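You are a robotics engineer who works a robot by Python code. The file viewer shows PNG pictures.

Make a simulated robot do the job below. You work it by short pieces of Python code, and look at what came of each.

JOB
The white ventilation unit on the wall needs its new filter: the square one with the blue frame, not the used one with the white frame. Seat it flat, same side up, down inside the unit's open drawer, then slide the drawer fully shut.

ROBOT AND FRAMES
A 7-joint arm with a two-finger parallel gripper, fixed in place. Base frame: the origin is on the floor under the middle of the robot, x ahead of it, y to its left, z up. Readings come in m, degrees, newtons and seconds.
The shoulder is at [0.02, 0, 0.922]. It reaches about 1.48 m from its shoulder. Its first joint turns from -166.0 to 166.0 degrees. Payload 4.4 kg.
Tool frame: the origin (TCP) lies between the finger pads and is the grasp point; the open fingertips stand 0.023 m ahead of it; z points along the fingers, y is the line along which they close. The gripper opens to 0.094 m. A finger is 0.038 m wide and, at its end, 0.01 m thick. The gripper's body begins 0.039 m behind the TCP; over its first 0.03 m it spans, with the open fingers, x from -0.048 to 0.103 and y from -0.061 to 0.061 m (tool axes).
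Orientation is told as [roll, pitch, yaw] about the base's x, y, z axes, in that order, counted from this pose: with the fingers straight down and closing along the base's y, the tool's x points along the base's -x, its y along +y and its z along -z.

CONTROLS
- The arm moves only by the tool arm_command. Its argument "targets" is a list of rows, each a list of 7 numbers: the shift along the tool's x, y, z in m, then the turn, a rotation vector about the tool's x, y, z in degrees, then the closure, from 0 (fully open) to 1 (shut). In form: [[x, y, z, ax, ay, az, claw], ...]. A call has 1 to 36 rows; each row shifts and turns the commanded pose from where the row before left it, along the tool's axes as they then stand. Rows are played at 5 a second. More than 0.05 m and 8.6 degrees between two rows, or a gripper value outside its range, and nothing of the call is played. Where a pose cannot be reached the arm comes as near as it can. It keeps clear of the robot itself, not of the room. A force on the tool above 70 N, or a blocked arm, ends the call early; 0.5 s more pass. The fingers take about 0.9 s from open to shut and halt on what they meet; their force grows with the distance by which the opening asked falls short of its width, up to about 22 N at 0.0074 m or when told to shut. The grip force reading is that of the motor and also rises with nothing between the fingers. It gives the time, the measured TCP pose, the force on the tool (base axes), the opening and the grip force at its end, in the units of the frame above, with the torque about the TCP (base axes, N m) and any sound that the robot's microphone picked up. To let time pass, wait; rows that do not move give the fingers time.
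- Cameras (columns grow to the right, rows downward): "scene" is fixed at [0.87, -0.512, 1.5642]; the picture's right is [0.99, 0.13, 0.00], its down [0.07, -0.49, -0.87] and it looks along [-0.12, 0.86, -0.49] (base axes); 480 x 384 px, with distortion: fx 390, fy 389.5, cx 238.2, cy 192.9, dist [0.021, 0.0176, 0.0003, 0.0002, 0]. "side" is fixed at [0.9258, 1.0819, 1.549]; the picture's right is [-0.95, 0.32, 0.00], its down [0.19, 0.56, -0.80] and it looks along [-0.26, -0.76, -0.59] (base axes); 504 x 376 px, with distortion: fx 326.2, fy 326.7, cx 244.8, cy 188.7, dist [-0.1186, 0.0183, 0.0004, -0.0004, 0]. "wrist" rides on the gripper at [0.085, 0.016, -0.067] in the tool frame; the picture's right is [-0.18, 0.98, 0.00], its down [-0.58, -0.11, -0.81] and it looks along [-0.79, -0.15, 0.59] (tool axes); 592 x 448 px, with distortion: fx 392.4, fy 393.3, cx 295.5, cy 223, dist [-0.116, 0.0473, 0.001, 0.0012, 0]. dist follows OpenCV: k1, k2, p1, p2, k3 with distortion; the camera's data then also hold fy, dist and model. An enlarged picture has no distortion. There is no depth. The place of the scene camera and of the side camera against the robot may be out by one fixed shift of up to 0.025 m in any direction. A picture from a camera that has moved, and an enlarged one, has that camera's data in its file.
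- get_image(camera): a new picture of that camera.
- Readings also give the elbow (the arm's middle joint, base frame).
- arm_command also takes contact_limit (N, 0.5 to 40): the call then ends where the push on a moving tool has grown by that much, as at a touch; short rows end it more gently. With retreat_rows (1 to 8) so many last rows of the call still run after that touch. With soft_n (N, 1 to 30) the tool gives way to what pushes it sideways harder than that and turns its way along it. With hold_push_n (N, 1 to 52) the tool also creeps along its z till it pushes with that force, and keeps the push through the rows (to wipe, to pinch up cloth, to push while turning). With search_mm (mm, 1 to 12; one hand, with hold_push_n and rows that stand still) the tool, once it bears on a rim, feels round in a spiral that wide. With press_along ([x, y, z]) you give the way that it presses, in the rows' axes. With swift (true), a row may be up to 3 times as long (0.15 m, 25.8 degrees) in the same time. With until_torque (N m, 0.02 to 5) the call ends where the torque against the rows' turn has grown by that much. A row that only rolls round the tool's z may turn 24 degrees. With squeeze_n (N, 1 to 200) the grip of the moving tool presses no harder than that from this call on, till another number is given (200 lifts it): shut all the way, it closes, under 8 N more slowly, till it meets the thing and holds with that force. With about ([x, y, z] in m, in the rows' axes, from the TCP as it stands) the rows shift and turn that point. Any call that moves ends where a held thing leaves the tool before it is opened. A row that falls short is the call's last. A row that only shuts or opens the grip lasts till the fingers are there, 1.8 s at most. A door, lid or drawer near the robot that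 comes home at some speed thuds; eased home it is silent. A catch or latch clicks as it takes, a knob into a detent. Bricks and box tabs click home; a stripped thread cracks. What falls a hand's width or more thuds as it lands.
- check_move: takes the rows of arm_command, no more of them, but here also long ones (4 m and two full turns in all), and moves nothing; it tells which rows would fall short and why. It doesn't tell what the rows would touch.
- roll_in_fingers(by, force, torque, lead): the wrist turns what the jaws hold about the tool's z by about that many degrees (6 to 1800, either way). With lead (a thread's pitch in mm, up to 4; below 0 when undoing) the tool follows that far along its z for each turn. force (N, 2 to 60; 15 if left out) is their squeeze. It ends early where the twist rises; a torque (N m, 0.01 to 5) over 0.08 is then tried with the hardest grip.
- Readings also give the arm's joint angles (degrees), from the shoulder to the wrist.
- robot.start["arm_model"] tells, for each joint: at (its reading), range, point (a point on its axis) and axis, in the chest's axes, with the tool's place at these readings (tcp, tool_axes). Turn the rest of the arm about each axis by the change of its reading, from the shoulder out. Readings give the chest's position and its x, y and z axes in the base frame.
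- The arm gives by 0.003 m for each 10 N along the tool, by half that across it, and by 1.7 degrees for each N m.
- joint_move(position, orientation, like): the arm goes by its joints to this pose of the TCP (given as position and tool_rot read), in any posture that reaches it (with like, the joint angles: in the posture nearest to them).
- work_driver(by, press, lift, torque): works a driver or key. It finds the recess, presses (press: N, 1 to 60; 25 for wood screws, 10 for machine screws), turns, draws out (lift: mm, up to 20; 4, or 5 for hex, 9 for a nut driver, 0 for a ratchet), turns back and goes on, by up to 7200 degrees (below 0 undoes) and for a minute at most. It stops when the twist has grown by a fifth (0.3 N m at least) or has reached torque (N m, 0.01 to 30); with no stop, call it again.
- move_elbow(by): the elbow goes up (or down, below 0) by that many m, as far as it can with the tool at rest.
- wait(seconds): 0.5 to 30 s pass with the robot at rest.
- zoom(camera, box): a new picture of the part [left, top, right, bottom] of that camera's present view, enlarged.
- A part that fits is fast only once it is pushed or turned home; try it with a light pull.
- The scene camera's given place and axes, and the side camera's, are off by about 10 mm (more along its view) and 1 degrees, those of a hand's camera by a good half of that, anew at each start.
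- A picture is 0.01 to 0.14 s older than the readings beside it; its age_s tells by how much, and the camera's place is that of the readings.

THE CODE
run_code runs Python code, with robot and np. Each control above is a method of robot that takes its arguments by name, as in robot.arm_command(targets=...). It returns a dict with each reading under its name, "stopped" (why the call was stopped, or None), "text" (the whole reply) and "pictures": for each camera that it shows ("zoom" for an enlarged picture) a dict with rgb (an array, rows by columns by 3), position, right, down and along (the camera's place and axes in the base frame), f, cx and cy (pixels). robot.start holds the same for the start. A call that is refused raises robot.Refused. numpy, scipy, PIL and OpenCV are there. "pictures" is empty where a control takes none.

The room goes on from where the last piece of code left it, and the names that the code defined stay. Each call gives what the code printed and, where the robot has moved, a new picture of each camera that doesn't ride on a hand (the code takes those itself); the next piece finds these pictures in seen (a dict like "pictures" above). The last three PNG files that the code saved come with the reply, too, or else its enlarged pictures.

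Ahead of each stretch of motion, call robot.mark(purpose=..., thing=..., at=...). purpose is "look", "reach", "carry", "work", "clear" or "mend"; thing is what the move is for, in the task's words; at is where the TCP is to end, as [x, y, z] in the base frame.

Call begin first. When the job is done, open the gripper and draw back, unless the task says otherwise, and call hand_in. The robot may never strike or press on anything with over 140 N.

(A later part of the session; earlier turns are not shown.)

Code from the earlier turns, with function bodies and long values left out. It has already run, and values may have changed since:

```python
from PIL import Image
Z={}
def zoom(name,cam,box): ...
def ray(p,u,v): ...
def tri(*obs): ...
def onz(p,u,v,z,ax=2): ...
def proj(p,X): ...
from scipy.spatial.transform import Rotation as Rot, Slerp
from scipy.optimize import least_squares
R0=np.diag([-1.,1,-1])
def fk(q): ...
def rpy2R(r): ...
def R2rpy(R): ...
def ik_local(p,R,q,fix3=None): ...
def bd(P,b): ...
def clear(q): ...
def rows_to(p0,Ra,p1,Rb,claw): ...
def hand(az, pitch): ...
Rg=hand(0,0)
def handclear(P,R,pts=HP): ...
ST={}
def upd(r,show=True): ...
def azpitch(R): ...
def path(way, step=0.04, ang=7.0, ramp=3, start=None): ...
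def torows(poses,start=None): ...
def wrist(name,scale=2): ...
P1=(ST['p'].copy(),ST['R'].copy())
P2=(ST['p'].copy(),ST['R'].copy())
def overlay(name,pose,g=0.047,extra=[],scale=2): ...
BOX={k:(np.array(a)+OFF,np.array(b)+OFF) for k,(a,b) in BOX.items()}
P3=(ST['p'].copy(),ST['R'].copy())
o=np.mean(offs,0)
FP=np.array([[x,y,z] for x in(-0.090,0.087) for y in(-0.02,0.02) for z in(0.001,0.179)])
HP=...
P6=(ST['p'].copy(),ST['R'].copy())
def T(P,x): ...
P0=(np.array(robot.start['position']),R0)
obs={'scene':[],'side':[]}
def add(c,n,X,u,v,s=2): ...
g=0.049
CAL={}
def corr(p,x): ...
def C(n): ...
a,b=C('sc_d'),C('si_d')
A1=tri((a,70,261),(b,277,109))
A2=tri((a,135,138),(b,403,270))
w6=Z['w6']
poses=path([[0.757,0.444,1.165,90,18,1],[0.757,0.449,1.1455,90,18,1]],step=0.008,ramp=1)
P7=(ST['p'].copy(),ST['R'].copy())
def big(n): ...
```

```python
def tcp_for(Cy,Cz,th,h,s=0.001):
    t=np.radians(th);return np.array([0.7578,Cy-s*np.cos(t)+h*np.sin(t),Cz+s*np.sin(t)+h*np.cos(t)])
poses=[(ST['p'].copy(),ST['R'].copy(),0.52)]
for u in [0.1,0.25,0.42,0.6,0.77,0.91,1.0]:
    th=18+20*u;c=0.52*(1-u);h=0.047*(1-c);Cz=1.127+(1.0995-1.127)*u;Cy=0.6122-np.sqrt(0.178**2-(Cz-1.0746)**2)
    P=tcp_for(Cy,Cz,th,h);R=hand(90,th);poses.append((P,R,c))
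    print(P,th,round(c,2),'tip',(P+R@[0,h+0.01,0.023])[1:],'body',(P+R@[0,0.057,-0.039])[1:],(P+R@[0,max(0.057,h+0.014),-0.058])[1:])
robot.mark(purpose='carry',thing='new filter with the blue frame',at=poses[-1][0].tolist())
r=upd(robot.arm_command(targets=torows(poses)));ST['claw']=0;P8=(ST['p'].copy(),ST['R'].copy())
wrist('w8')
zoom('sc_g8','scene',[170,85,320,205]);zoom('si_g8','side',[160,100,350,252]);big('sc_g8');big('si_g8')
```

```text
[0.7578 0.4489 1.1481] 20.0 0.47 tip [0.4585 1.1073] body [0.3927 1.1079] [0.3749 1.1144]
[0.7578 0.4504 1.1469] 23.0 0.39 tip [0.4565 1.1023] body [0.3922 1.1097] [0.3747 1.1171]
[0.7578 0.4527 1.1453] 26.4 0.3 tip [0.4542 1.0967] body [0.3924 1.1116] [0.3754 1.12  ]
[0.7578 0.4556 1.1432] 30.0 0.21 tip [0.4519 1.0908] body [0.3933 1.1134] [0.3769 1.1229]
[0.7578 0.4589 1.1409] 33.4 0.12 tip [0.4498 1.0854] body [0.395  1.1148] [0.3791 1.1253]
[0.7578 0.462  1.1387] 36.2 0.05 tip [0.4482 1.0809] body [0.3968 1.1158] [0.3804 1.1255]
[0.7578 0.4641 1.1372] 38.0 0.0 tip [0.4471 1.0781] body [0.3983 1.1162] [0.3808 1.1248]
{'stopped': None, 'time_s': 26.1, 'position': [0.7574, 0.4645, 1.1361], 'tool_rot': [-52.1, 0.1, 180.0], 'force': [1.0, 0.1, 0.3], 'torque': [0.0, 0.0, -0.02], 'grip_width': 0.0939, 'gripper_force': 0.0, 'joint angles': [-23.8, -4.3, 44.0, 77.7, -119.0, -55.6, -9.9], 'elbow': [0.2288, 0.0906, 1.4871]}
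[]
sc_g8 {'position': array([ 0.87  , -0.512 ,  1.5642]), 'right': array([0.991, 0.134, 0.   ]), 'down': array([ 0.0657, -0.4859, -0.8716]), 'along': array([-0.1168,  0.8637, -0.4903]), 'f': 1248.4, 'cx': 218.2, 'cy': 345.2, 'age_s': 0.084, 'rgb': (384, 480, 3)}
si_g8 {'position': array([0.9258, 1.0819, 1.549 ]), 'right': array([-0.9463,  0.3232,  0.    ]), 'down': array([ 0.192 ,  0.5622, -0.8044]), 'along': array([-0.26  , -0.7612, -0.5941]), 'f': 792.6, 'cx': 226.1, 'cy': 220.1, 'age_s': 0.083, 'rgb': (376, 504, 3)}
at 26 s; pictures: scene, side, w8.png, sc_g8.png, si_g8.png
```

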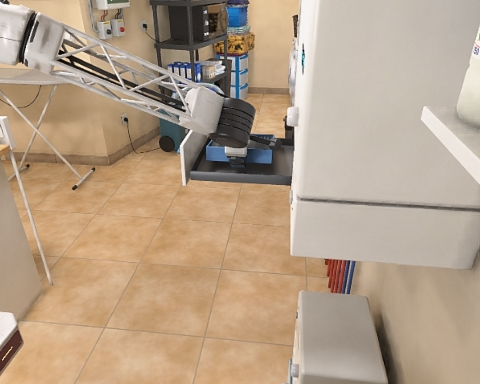

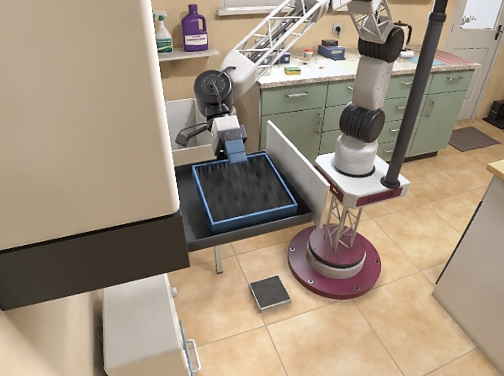

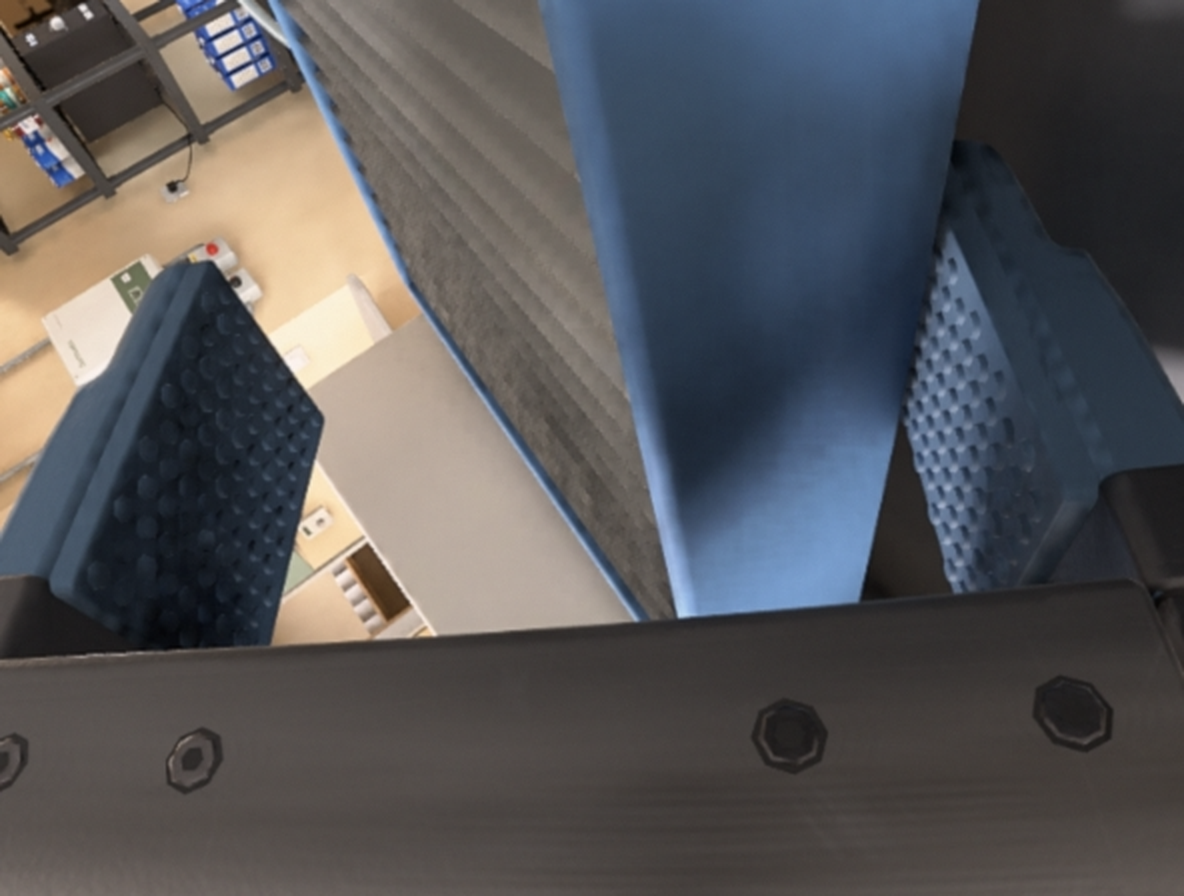

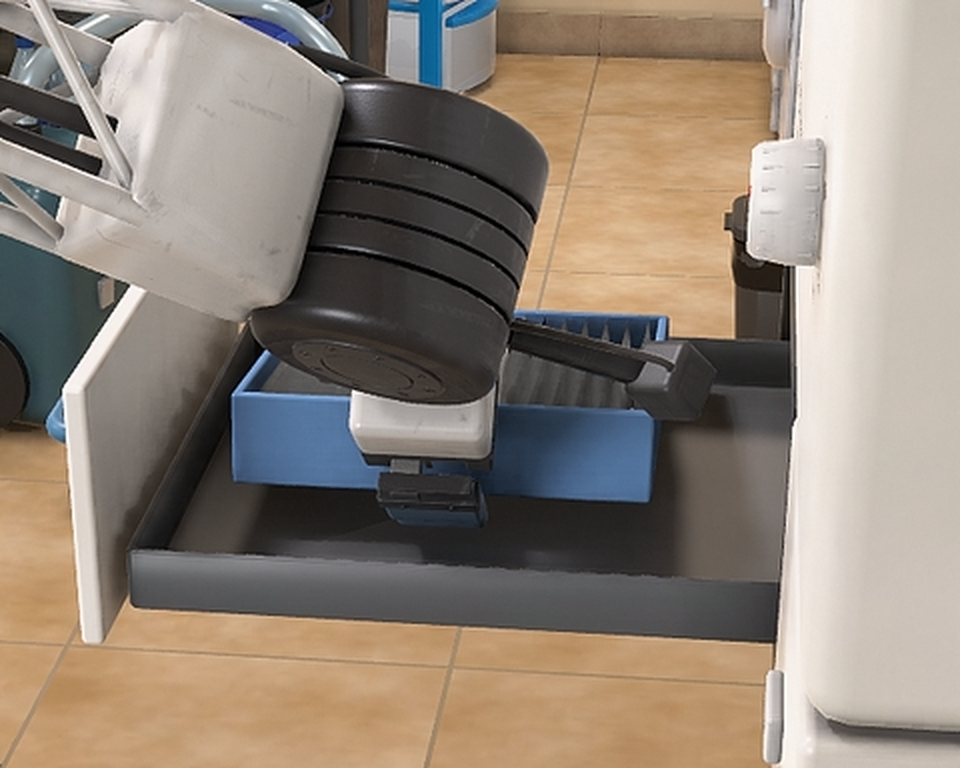

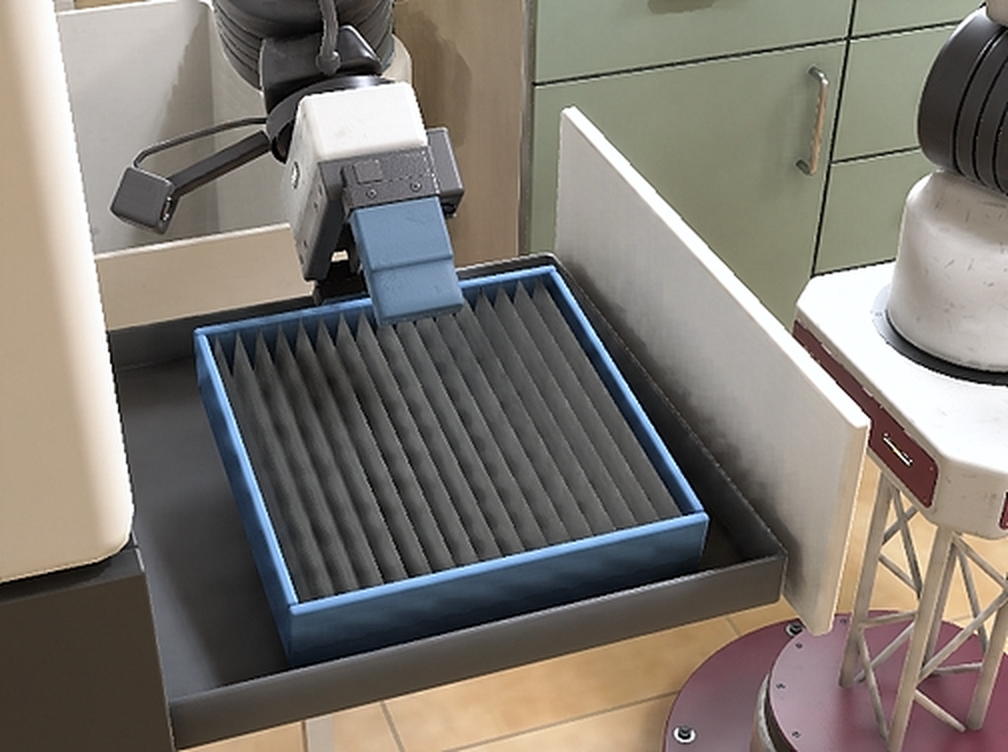

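```python
robot.mark(purpose='clear',thing='new filter with the blue frame',at=[0.7575,0.438,1.137])
poses=path([[0.7575,0.438,1.1365,90,40,0]],step=0.005,ramp=1)
r=upd(robot.arm_command(targets=torows(poses),contact_limit=5));P9=(ST['p'].copy(),ST['R'].copy())
wrist('w9')
zoom('sc_g9','scene',[170,85,320,205]);zoom('si_g9','side',[160,100,350,252]);big('sc_g9');big('si_g9')
```

```text
{'stopped': None, 'time_s': 27.8, 'position': [0.7577, 0.4373, 1.137], 'tool_rot': [-50.1, -0.3, 179.9], 'force': [-0.8, -0.1, 0.0], 'torque': [0.01, 0.01, 0.01], 'grip_width': 0.0939, 'gripper_force': 0.2, 'joint angles': [-22.3, -4.9, 43.4, 78.8, -121.7, -56.6, -9.1], 'elbow': [0.2226, 0.0834, 1.492]}
[]
sc_g9 {'position': array([ 0.87  , -0.512 ,  1.5642]), 'right': array([0.991, 0.134, 0.   ]), 'down': array([ 0.0657, -0.4859, -0.8716]), 'along': array([-0.1168,  0.8637, -0.4903]), 'f': 1248.4, 'cx': 218.2, 'cy': 345.2, 'age_s': 0.101, 'rgb': (384, 480, 3)}
si_g9 {'position': array([0.9258, 1.0819, 1.549 ]), 'right': array([-0.9463,  0.3232,  0.    ]), 'down': array([ 0.192 ,  0.5622, -0.8044]), 'along': array([-0.26  , -0.7612, -0.5941]), 'f': 792.6, 'cx': 226.1, 'cy': 220.1, 'age_s': 0.1, 'rgb': (376, 504, 3)}
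at 28 s; pictures: scene, side, w9.png, sc_g9.png, si_g9.png
```

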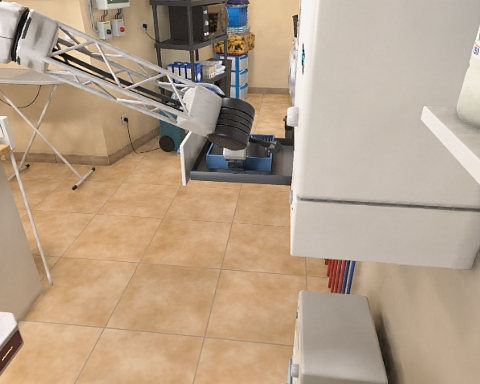

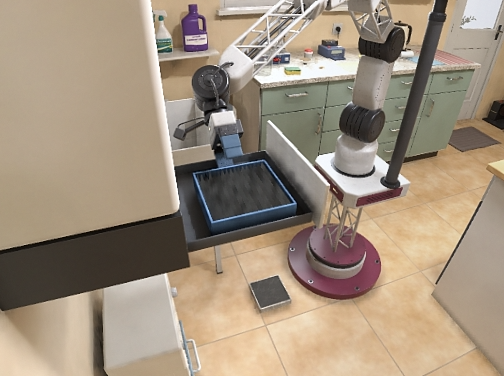

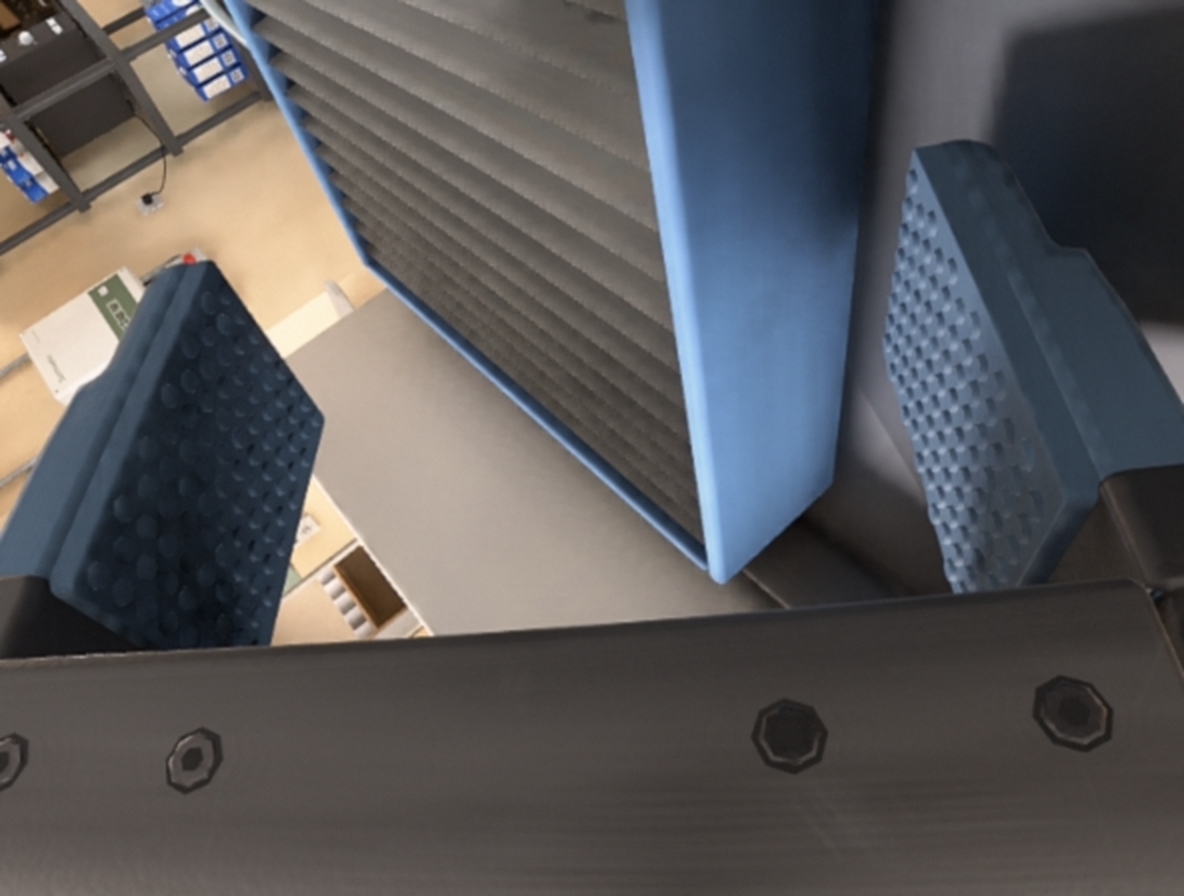

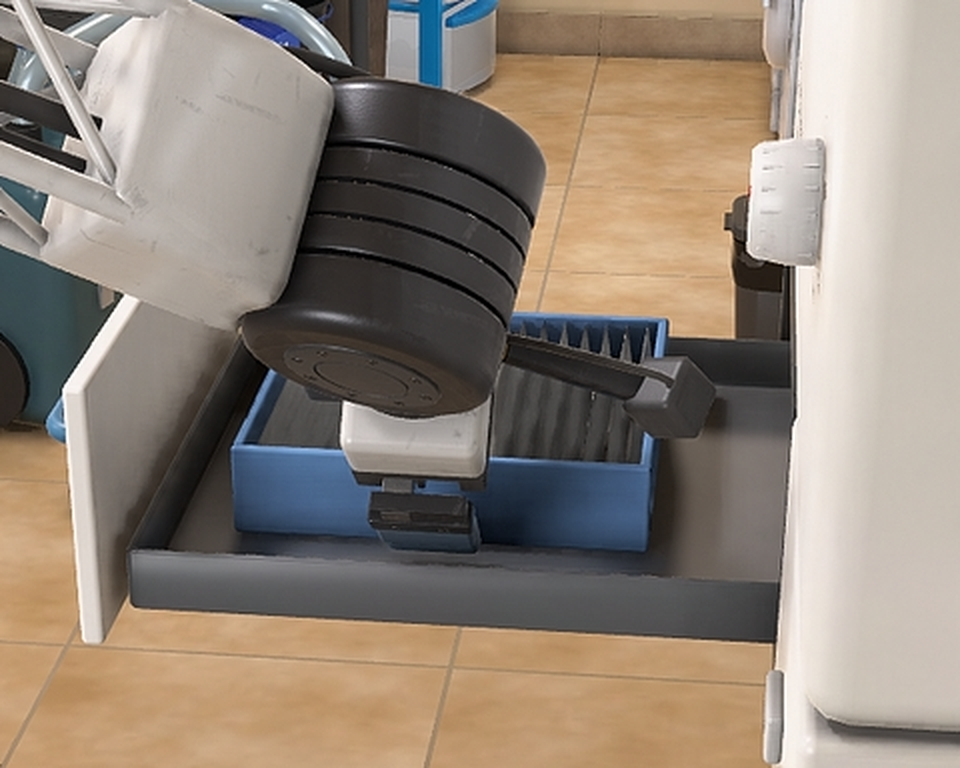

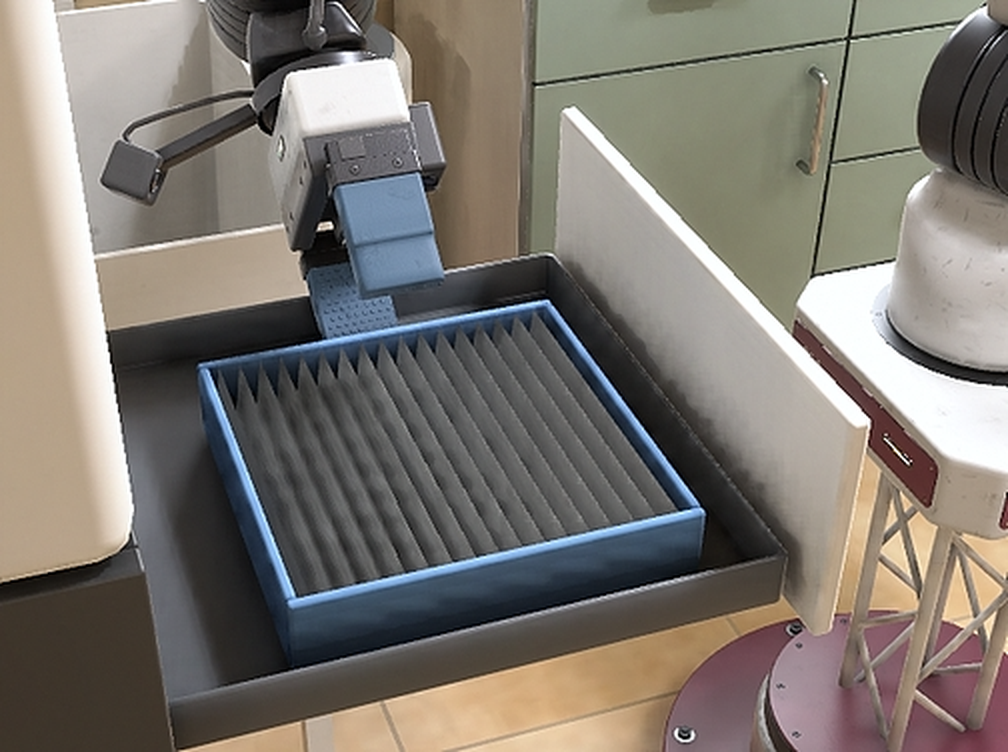

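```python
a,b=C('sc_g9'),C('si_g9')
for (u1,v1),(u2,v2) in [((232,446),(549,299)),((650,464),(197,366)),((668,319),(289,604))]:print(tri((a,u1/2,v1/2),(b,u2/2,v2/2)))
print(tri((Z['w9'],364/2,264/2),(b,706/2,511/2)))
BOX['front']=(np.array([0.615,0.352,1.055]),np.array([0.632,0.657,1.172]));BOX['tray']=(np.array([0.63,0.372,1.065]),np.array([0.9,0.378,1.095]));BOX['filter']=(np.array([0.667,0.432,1.07]),np.array([0.846,0.612,1.114]))
way=[[0.755,0.415,1.195,90,34,0],[0.705,0.385,1.26,72,14,0.4],[0.60,0.41,1.255,38,0,0.9],[0.555,0.475,1.18,10,0,1],[0.578,0.504,1.115,0,0,1]]
poses=path(way,step=0.035,ang=7,ramp=3);print(len(poses))
q=ST['q']
HD=np.vstack([HP,[[x,y,z] for x in(-0.03,0,0.03) for y in(-0.056,0.056) for z in np.linspace(-0.04,-0.1,5)],[[x,0.061,z] for x in(-0.02,0.02) for z in(0,-0.02)]])
for P,R,c in poses+[(np.array([x,0.504,1.115]),Rg,1) for x in(0.68,0.78,0.88)]:
    q=ik_local(P,R,q);cl=clear(q);print(P,q.round(0),cl['fore2'],handclear(P,R,HD))
rows=torows(poses)
print(robot.check_move(targets=rows+[[0,0,0.3,0,0,0,1]])['text'])
```

```text
(array([0.6651, 0.4428, 1.1114]), [0.0, 0.0])
(array([0.8439, 0.4451, 1.1124]), [0.0002, 0.0002])
(array([0.8429, 0.6191, 1.1117]), [0.0006, 0.0006])
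(array([0.6667, 0.6243, 1.1151]), [0.0002, 0.0002])
21
[0.7577 0.4344 1.1448] [ -22.   -5.   43.   79. -121.  -57.  -10.] ('knob', 0.125) ('tray', 0.015)
[0.7573 0.4285 1.1605] [ -21.   -6.   43.   79. -120.  -58.  -10.] ('knob', 0.121) ('unit', 0.021)
[0.756  0.4195 1.1839] [ -20.   -7.   43.   79. -118.  -60.  -10.] ('knob', 0.12) ('unit', 0.023)
[0.7503 0.4067 1.2137] [ -19.   -9.   43.   79. -113.  -61.  -12.] ('knob', 0.128) ('unit', 0.03)
[0.7391 0.3971 1.2347] [ -19.  -12.   44.   81. -106.  -60.  -14.] ('knob', 0.151) ('knob', 0.042)
[0.7265 0.3901 1.2494] [-18. -15.  46.  83. -99. -57. -16.] ('knob', 0.178) ('front', 0.051)
[0.7127 0.3858 1.2585] [-19. -19.  47.  86. -92. -53. -18.] ('front', 0.191) ('front', 0.047)
[0.6965 0.3853 1.26  ] [-20. -23.  50.  88. -84. -48. -22.] ('front', 0.179) ('front', 0.043)
[0.6776 0.3875 1.2596] [-22. -27.  53.  89. -75. -43. -28.] ('front', 0.167) ('front', 0.034)
[0.6574 0.3912 1.259 ] [-24. -32.  56.  90. -64. -38. -35.] ('front', 0.16) ('front', 0.027)
[0.637  0.3963 1.258 ] [-27. -37.  61.  90. -51. -32. -45.] ('front', 0.16) ('front', 0.024)
[0.6176 0.4024 1.2568] [-30. -43.  68.  88. -35. -26. -58.] ('front', 0.168) ('front', 0.023)
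[0.6009 0.4095 1.2551] [-34. -50.  76.  84. -13. -20. -78.] ('front', 0.182) ('front', 0.022)
[0.5868 0.4199 1.2482] [ -38.  -52.   77.   84.   18.  -21. -107.] ('front', 0.196) ('front', 0.015)
[0.5734 0.4348 1.2331] [ -42.  -47.   72.   89.   38.  -29. -124.] ('front', 0.211) ('front', 0.012)
[0.5622 0.4522 1.2123] [ -47.  -43.   69.   90.   50.  -38. -133.] ('front', 0.224) ('front', 0.025)
[0.5554 0.4706 1.1869] [ -50.  -39.   69.   90.   58.  -47. -137.] ('front', 0.233) ('front', 0.033)
[0.559  0.4866 1.158 ] [ -52.  -35.   69.   88.   63.  -54. -139.] ('front', 0.232) ('front', 0.031)
[0.5674 0.4959 1.1363] [ -53.  -32.   70.   86.   65.  -58. -139.] ('front', 0.224) ('front', 0.024)
[0.5743 0.5014 1.122 ] [ -53.  -30.   71.   85.   66.  -60. -138.] ('front', 0.218) ('front', 0.017)
[0.578 0.504 1.115] [ -53.  -29.   71.   84.   66.  -61. -138.] ('front', 0.214) ('front', 0.014)
[0.68  0.504 1.115] [ -46.  -23.   70.   76.   62.  -55. -137.] ('front', 0.112) ('front', 0.0)
[0.78  0.504 1.115] [ -41.  -15.   69.   68.   58.  -50. -136.] ('front', 0.012) ('filter', 0.0)
[0.88  0.504 1.115] [ -36.   -6.   66.   60.   56.  -46. -136.] ('filter', 0.001) ('unit', 0.0)
every row is in reach
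at 28 s; pictures: scene, side
```

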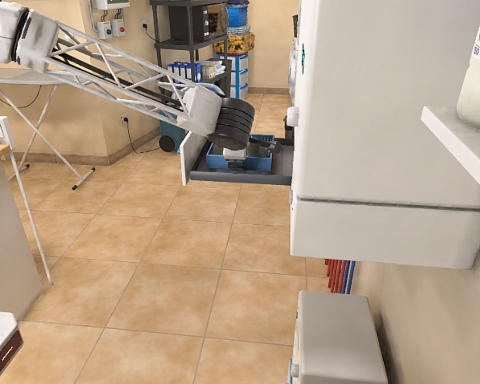

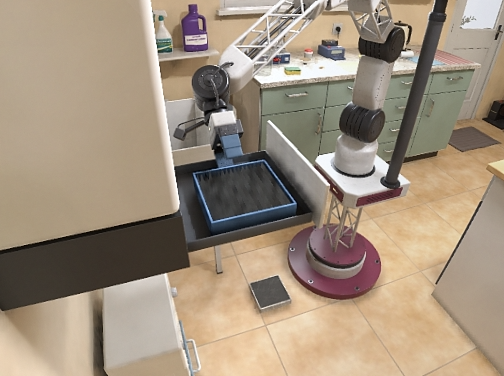

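```python
way=[[0.756,0.40,1.18,90,34,0],[0.715,0.315,1.18,76,12,0.2],[0.60,0.285,1.145,42,0,0.7],[0.552,0.385,1.12,12,0,1],[0.578,0.495,1.115,0,0,1]]
poses=path(way,step=0.035,ang=7,ramp=3);print(len(poses))
q=ST['q']
for P,R,c in poses:
    q=ik_local(P,R,q);cl=clear(q);print(P,q.round(0),cl['fore2'],handclear(P,R,HD))
rows=torows(poses)
print(robot.check_move(targets=rows+[[0,0,0.3,0,0,0,1]])['text'])
```

```text
22
[0.7577 0.4327 1.1441] [ -22.   -5.   43.   79. -121.  -57.  -10.] ('knob', 0.125) ('tray', 0.015)
[0.7574 0.4237 1.1583] [ -21.   -6.   43.   79. -120.  -58.  -10.] ('knob', 0.12) ('tray', 0.017)
[0.7565 0.4074 1.1774] [ -20.   -7.   43.   79. -118.  -60.  -12.] ('knob', 0.118) ('unit', 0.022)
[0.7515 0.3773 1.18  ] [ -17.  -10.   45.   81. -111.  -62.  -17.] ('knob', 0.128) ('tray', 0.021)
[0.7425 0.3535 1.18  ] [ -15.  -12.   47.   83. -103.  -63.  -21.] ('knob', 0.149) ('tray', 0.028)
[0.7314 0.3333 1.18  ] [-14. -15.  49.  86. -96. -63. -25.] ('knob', 0.175) ('tray', 0.038)
[0.7179 0.3172 1.18  ] [-13. -19.  52.  88. -88. -62. -29.] ('knob', 0.206) ('tray', 0.046)
[0.6992 0.3069 1.1781] [-13. -23.  54.  91. -80. -59. -33.] ('front', 0.214) ('tray', 0.05)
[0.6768 0.299  1.1725] [-13. -27.  56.  95. -72. -56. -37.] ('front', 0.214) ('front', 0.045)
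[0.6533 0.2928 1.1651] [-14. -32.  59.  98. -63. -52. -43.] ('front', 0.217) ('front', 0.035)
[0.6304 0.2882 1.157 ] [-16. -37.  61. 100. -53. -48. -49.] ('front', 0.224) ('front', 0.035)
[0.6101 0.2855 1.1491] [-19. -41.  64. 102. -42. -43. -57.] ('front', 0.232) ('front', 0.036)
[0.5943 0.2864 1.1425] [-22. -46.  67. 103. -30. -38. -66.] ('front', 0.238) ('front', 0.039)
[0.5805 0.2989 1.1364] [-26. -49.  70. 102. -12. -34. -80.] ('front', 0.236) ('front', 0.035)
[0.568  0.3202 1.1304] [-32. -50.  72. 102.  11. -34. -99.] ('front', 0.233) ('front', 0.035)
[0.5577 0.3482 1.1248] [ -38.  -47.   70.  102.   31.  -39. -115.] ('front', 0.233) ('front', 0.033)
[0.5521 0.381  1.1204] [ -43.  -42.   68.  101.   45.  -47. -124.] ('front', 0.236) ('front', 0.036)
[0.5543 0.4144 1.1178] [ -47.  -37.   67.   98.   54.  -53. -130.] ('front', 0.236) ('front', 0.035)
[0.5614 0.4473 1.116 ] [ -50.  -33.   66.   94.   59.  -57. -133.] ('front', 0.23) ('front', 0.029)
[0.5689 0.4714 1.1153] [ -51.  -30.   66.   91.   63.  -59. -134.] ('front', 0.223) ('front', 0.023)
[0.5748 0.4872 1.115 ] [ -52.  -28.   66.   90.   64.  -61. -135.] ('front', 0.217) ('front', 0.017)
[0.578 0.495 1.115] [ -52.  -27.   66.   89.   65.  -61. -136.] ('front', 0.214) ('front', 0.014)
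every row is in reach
at 28 s; pictures: scene, side
```

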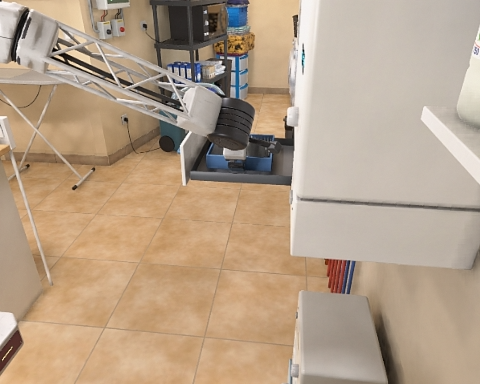

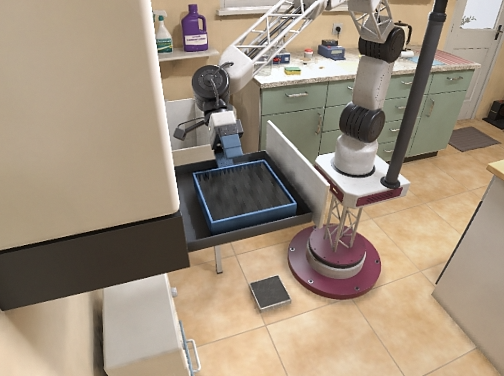

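```python
zoom('sc_h','scene',[155,110,235,190]);big('sc_h')
a=C('sc_g9')
for z in [1.10,1.115,1.13,1.15]:print(onz(a,52/2,432/2,z))
b=C('si_g9')
for X in [[0.585,0.56,1.115],[0.585,0.45,1.115]]:print(proj(b,X)*2,proj(a,X)*2)
```

```text
sc_h {'position': array([ 0.87  , -0.512 ,  1.5642]), 'right': array([0.991, 0.134, 0.   ]), 'down': array([ 0.0657, -0.4859, -0.8716]), 'along': array([-0.1168,  0.8637, -0.4903]), 'f': 1870.7, 'cx': 446.9, 'cy': 397.7, 'age_s': 0.101, 'rgb': (384, 480, 3)}
[0.5773 0.473  1.1   ]
[0.5873 0.4392 1.115 ]
[0.5974 0.4055 1.13  ]
[0.6108 0.3605 1.15  ]
[806.4629 389.7948] [113.2861 330.6046]
[701.1623 272.6533] [ 53.1045 421.8758]
at 28 s; pictures: sc_h.png
```

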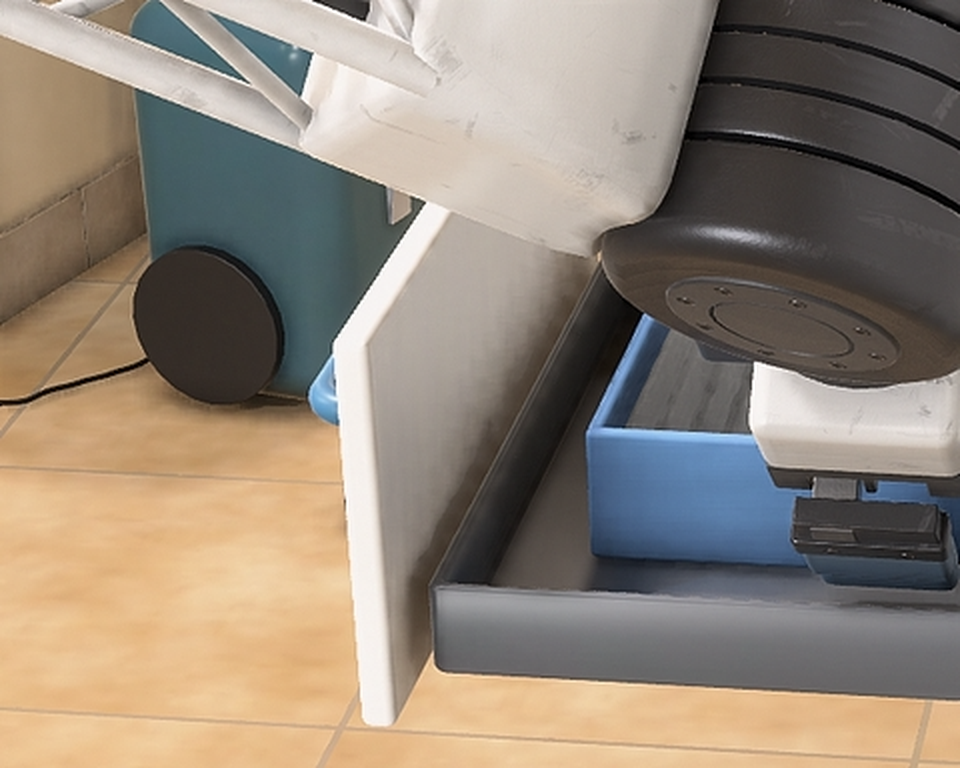

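```python
BOX['handle']=(np.array([0.57,0.41,1.09]),np.array([0.62,0.60,1.14]))
way=[[0.756,0.40,1.182,90,34,0],[0.712,0.315,1.182,76,12,0.1],[0.595,0.285,1.145,42,0,0.3],[0.528,0.385,1.12,12,0,0.5],[0.53,0.50,1.115,0,0,0.5]]
poses=path(way,step=0.035,ang=7,ramp=3);print(len(poses))
print([handclear(P,R,HD) for P,R,c in poses])
rows=torows(poses)
t=robot.check_move(targets=rows+[[0,0,0.35,0,0,0,0.5]])['text'];print(t)
if t.startswith('every'):
    robot.mark(purpose='reach',thing="ventilation unit's drawer",at=[0.53,0.50,1.115])
    r=upd(robot.arm_command(targets=rows));ST['claw']=0.5;P10=(ST['p'].copy(),ST['R'].copy())
    wrist('w10')
    zoom('sc_g10','scene',[130,85,310,229]);zoom('si_g10','side',[160,100,380,265]);big('sc_g10');big('si_g10')
```

```text
22
[('tray', 0.015), ('tray', 0.018), ('unit', 0.022), ('tray', 0.023), ('tray', 0.029), ('tray', 0.039), ('tray', 0.047), ('tray', 0.051), ('front', 0.043), ('front', 0.034), ('front', 0.035), ('front', 0.037), ('front', 0.042), ('front', 0.044), ('front', 0.052), ('handle', 0.047), ('handle', 0.039), ('handle', 0.039), ('handle', 0.039), ('handle', 0.04), ('handle', 0.04), ('handle', 0.04)]
every row is in reach
{'stopped': None, 'time_s': 32.8, 'position': [0.5268, 0.4998, 1.1124], 'tool_rot': [-90.4, 0.3, 90.0], 'force': [0.3, 0.2, -0.2], 'torque': [-0.02, 0.02, -0.01], 'grip_width': 0.0468, 'gripper_force': 0.1, 'joint angles': [-56.5, -28.2, 64.8, 92.0, 67.1, -64.7, -136.3], 'elbow': [0.0654, 0.0684, 1.4586]}
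[]
sc_g10 {'position': array([ 0.87  , -0.512 ,  1.5642]), 'right': array([0.991, 0.134, 0.   ]), 'down': array([ 0.0657, -0.4859, -0.8716]), 'along': array([-0.1168,  0.8637, -0.4903]), 'f': 1040.0, 'cx': 288.3, 'cy': 287.5, 'age_s': 0.114, 'rgb': (384, 480, 3)}
si_g10 {'position': array([0.9258, 1.0819, 1.549 ]), 'right': array([-0.9463,  0.3232,  0.    ]), 'down': array([ 0.192 ,  0.5622, -0.8044]), 'along': array([-0.26  , -0.7612, -0.5941]), 'f': 723.7, 'cx': 192.8, 'cy': 202.6, 'age_s': 0.08, 'rgb': (376, 504, 3)}
at 33 s; pictures: scene, side, w10.png, sc_g10.png, si_g10.png
```

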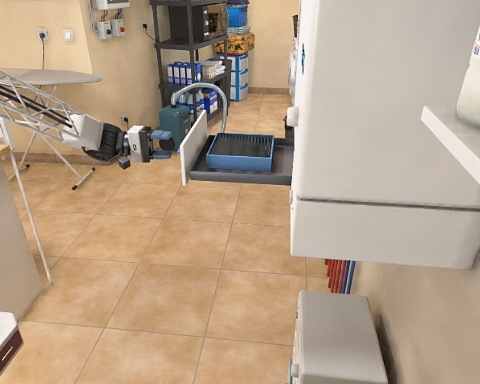

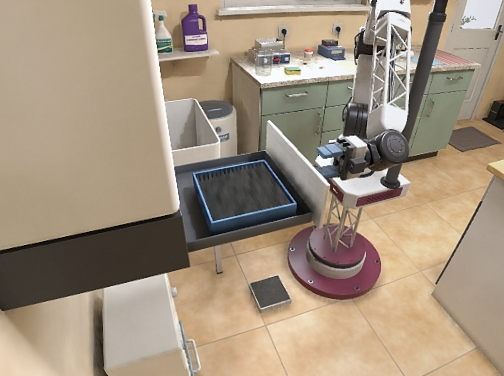

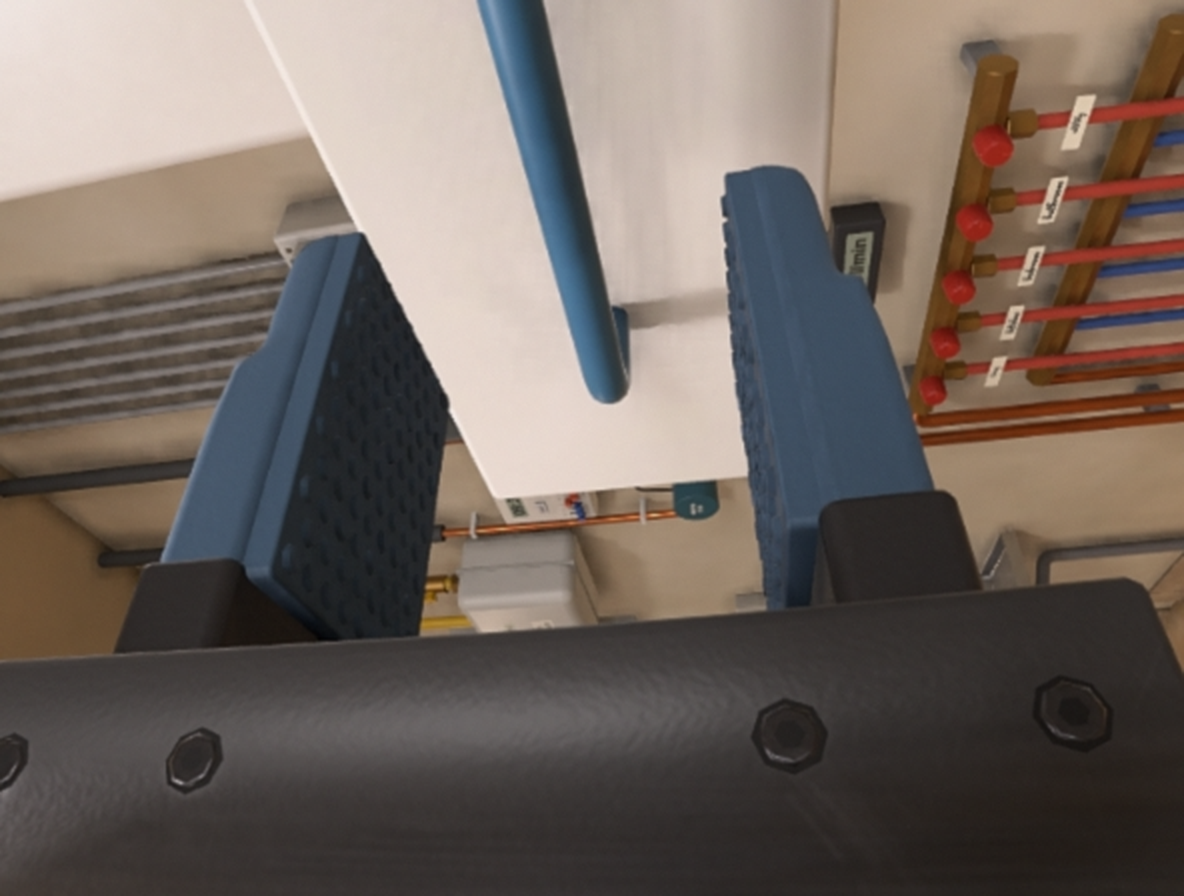

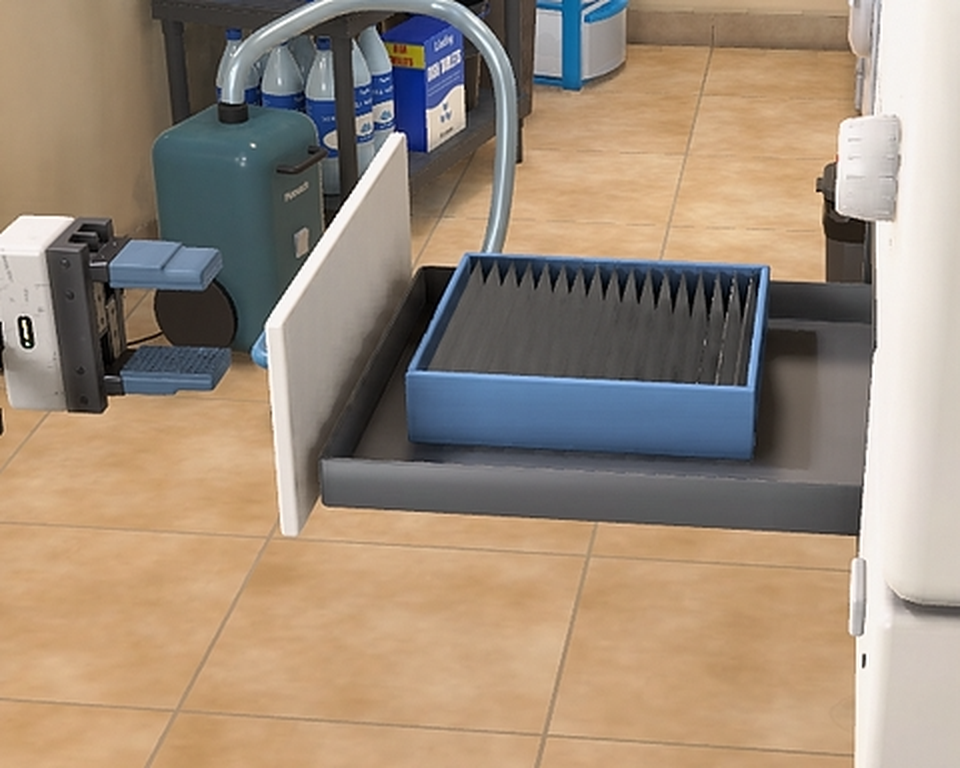

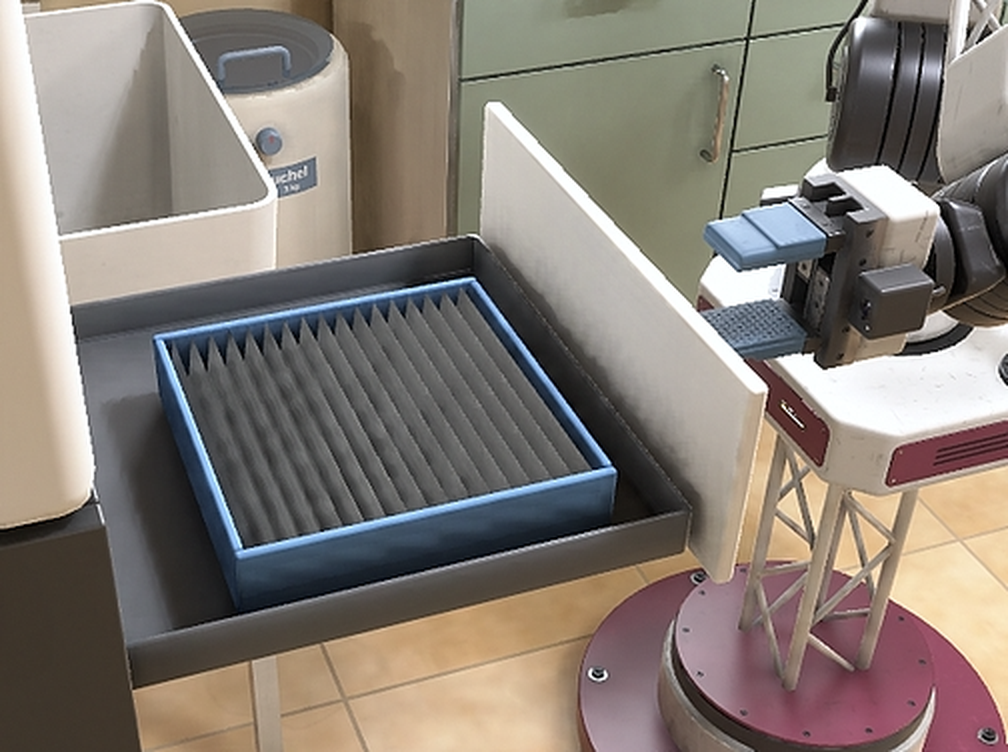

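```python
w=Z['w10'];print(onz(w,620/2,310/2,0.617,0),onz(w,605/2,385/2,0.585,0),onz(w,497/2,497/2,0.617,0))
robot.mark(purpose='work',thing="ventilation unit's drawer",at=[0.87,0.503,1.114])
dx=[0.008,0.015,0.016,0.013,0.008,0.006,0.006,0.008,0.012]+[0.016]*12+[0.013,0.009,0.006]
xs=ST['p'][0]+np.cumsum(dx);print(xs)
poses=[(np.array([x,np.interp(x,[0.527,0.58],[0.4998,0.503]),np.interp(x,[0.527,0.58],[1.1124,1.114])]),Rg,0.5) for x in xs]
# the commanded orientation is level to within the reading's noise: use the mean of both as the rows' start
Rs=Slerp([0,1],Rot.from_matrix([ST['R'],Rg]))(0.5).as_matrix()
r=upd(robot.arm_command(targets=torows(poses,start=(ST['p'],Rs))))
wrist('w11')
zoom('sc_g11','scene',[220,100,340,196]);zoom('si_g11','side',[130,110,300,285]);big('sc_g11');big('si_g11')
```

```text
[0.617  0.5661 1.1159] [0.585  0.5599 1.1193] [0.617  0.6535 1.176 ]
[0.5348 0.5498 0.5658 0.5788 0.5868 0.5928 0.5988 0.6068 0.6188 0.6348
 0.6508 0.6668 0.6828 0.6988 0.7148 0.7308 0.7468 0.7628 0.7788 0.7948
 0.8108 0.8238 0.8328 0.8388]
{'stopped': None, 'time_s': 38.0, 'position': [0.8394, 0.5043, 1.1162], 'tool_rot': [-90.2, -0.1, 90.0], 'force': [-1.4, -0.7, -0.4], 'torque': [0.02, 0.03, -0.02], 'grip_width': 0.0468, 'gripper_force': 0.8, 'joint angles': [-38.1, -6.1, 60.3, 68.9, 54.9, -48.9, -133.0], 'elbow': [0.2292, 0.1634, 1.4159]}
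[]
sc_g11 {'position': array([ 0.87  , -0.512 ,  1.5642]), 'right': array([0.991, 0.134, 0.   ]), 'down': array([ 0.0657, -0.4859, -0.8716]), 'along': array([-0.1168,  0.8637, -0.4903]), 'f': 1558.6, 'cx': 73.2, 'cy': 371.4, 'age_s': 0.114, 'rgb': (384, 480, 3)}
si_g11 {'position': array([0.9258, 1.0819, 1.549 ]), 'right': array([-0.9463,  0.3232,  0.    ]), 'down': array([ 0.192 ,  0.5622, -0.8044]), 'along': array([-0.26  , -0.7612, -0.5941]), 'f': 686.2, 'cx': 316.7, 'cy': 169.0, 'age_s': 0.08, 'rgb': (376, 504, 3)}
at 38 s; pictures: scene, side, w11.png, sc_g11.png, si_g11.png
```

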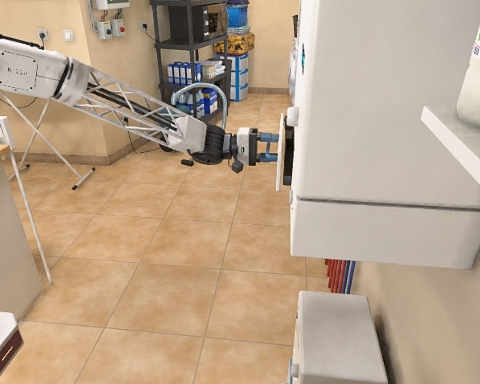

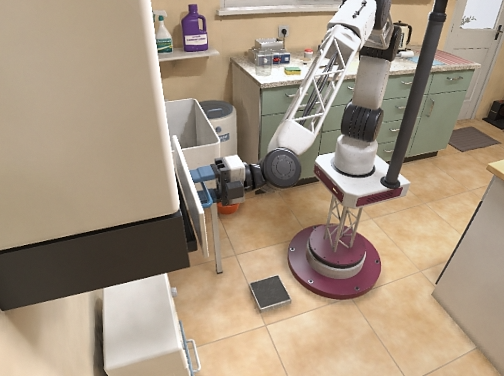

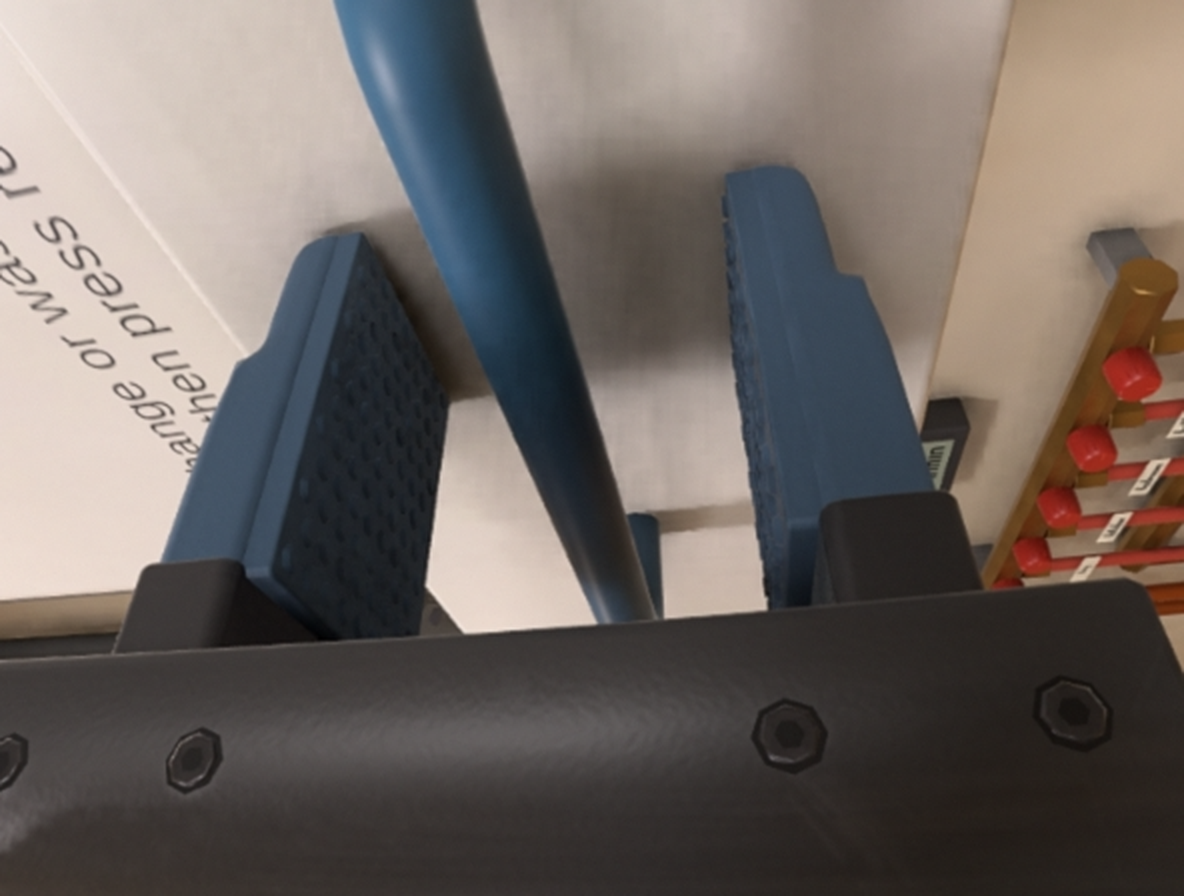

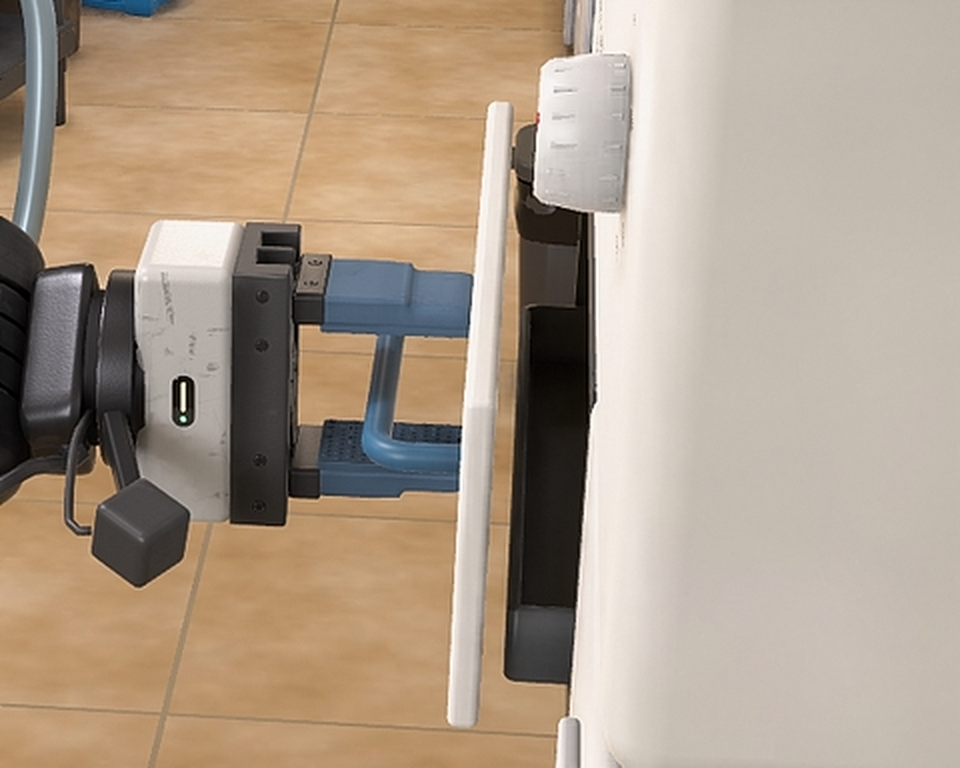

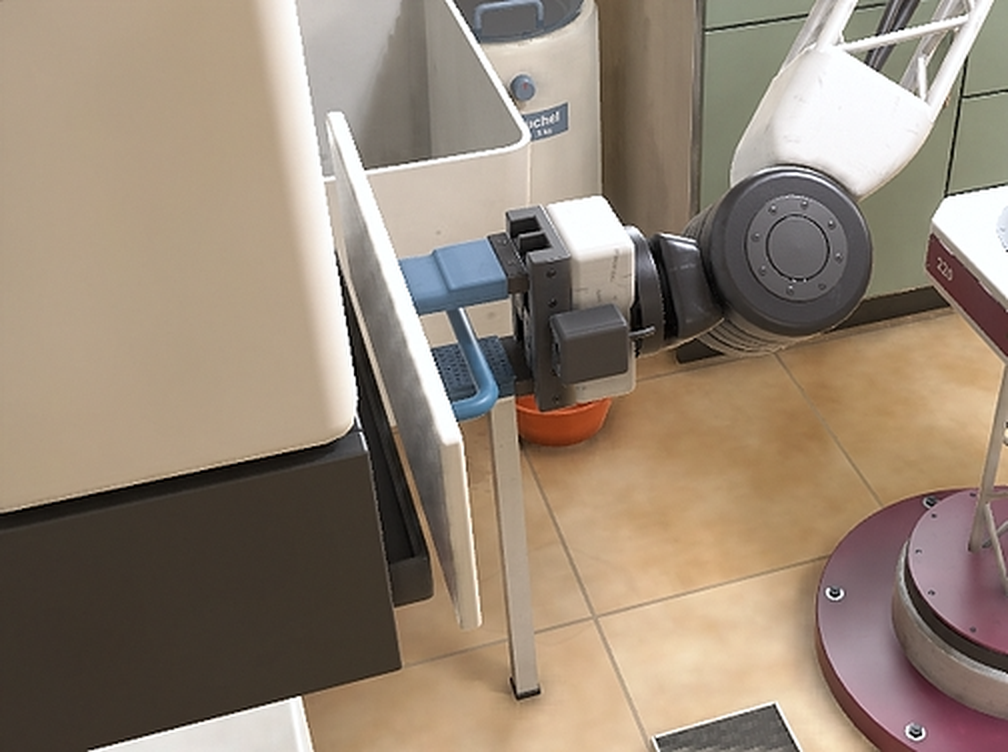

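```python
robot.mark(purpose='work',thing="ventilation unit's drawer",at=[0.872,0.504,1.116])
rows=[[0,0,0.005,0,0,0,0.5]]*4+[[0,0,0.0025,0,0,0,0.5]]*11
r=upd(robot.arm_command(targets=rows,contact_limit=10))
wrist('w12')
zoom('sc_g12','scene',[220,100,340,196]);zoom('si_g12','side',[130,110,300,285]);big('sc_g12');big('si_g12')
```

```text
{'stopped': "stopped in row 9: the force on the tool changed by as much as was asked; the commanded pose now lies on the row's line, as far along as the tool got", 'time_s': 40.2, 'position': [0.8663, 0.5043, 1.1145], 'tool_rot': [-90.2, 0.0, 90.0], 'force': [-2.3, -0.7, 0.8], 'torque': [0.0, 0.09, -0.05], 'grip_width': 0.0468, 'gripper_force': 0.1, 'joint angles': [-37.0, -4.1, 60.2, 66.3, 54.3, -47.7, -133.1], 'elbow': [0.2475, 0.173, 1.4071]}
['heard: thud', "stopped in row 9: the force on the tool changed by as much as was asked; the commanded pose now lies on the row's line, as far along as the tool got"]
sc_g12 {'position': array([ 0.87  , -0.512 ,  1.5642]), 'right': array([0.991, 0.134, 0.   ]), 'down': array([ 0.0657, -0.4859, -0.8716]), 'along': array([-0.1168,  0.8637, -0.4903]), 'f': 1558.6, 'cx': 73.2, 'cy': 371.4, 'age_s': 0.087, 'rgb': (384, 480, 3)}
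si_g12 {'position': array([0.9258, 1.0819, 1.549 ]), 'right': array([-0.9463,  0.3232,  0.    ]), 'down': array([ 0.192 ,  0.5622, -0.8044]), 'along': array([-0.26  , -0.7612, -0.5941]), 'f': 686.2, 'cx': 316.7, 'cy': 169.0, 'age_s': 0.087, 'rgb': (376, 504, 3)}
at 40 s; pictures: scene, side, w12.png, sc_g12.png, si_g12.png
```

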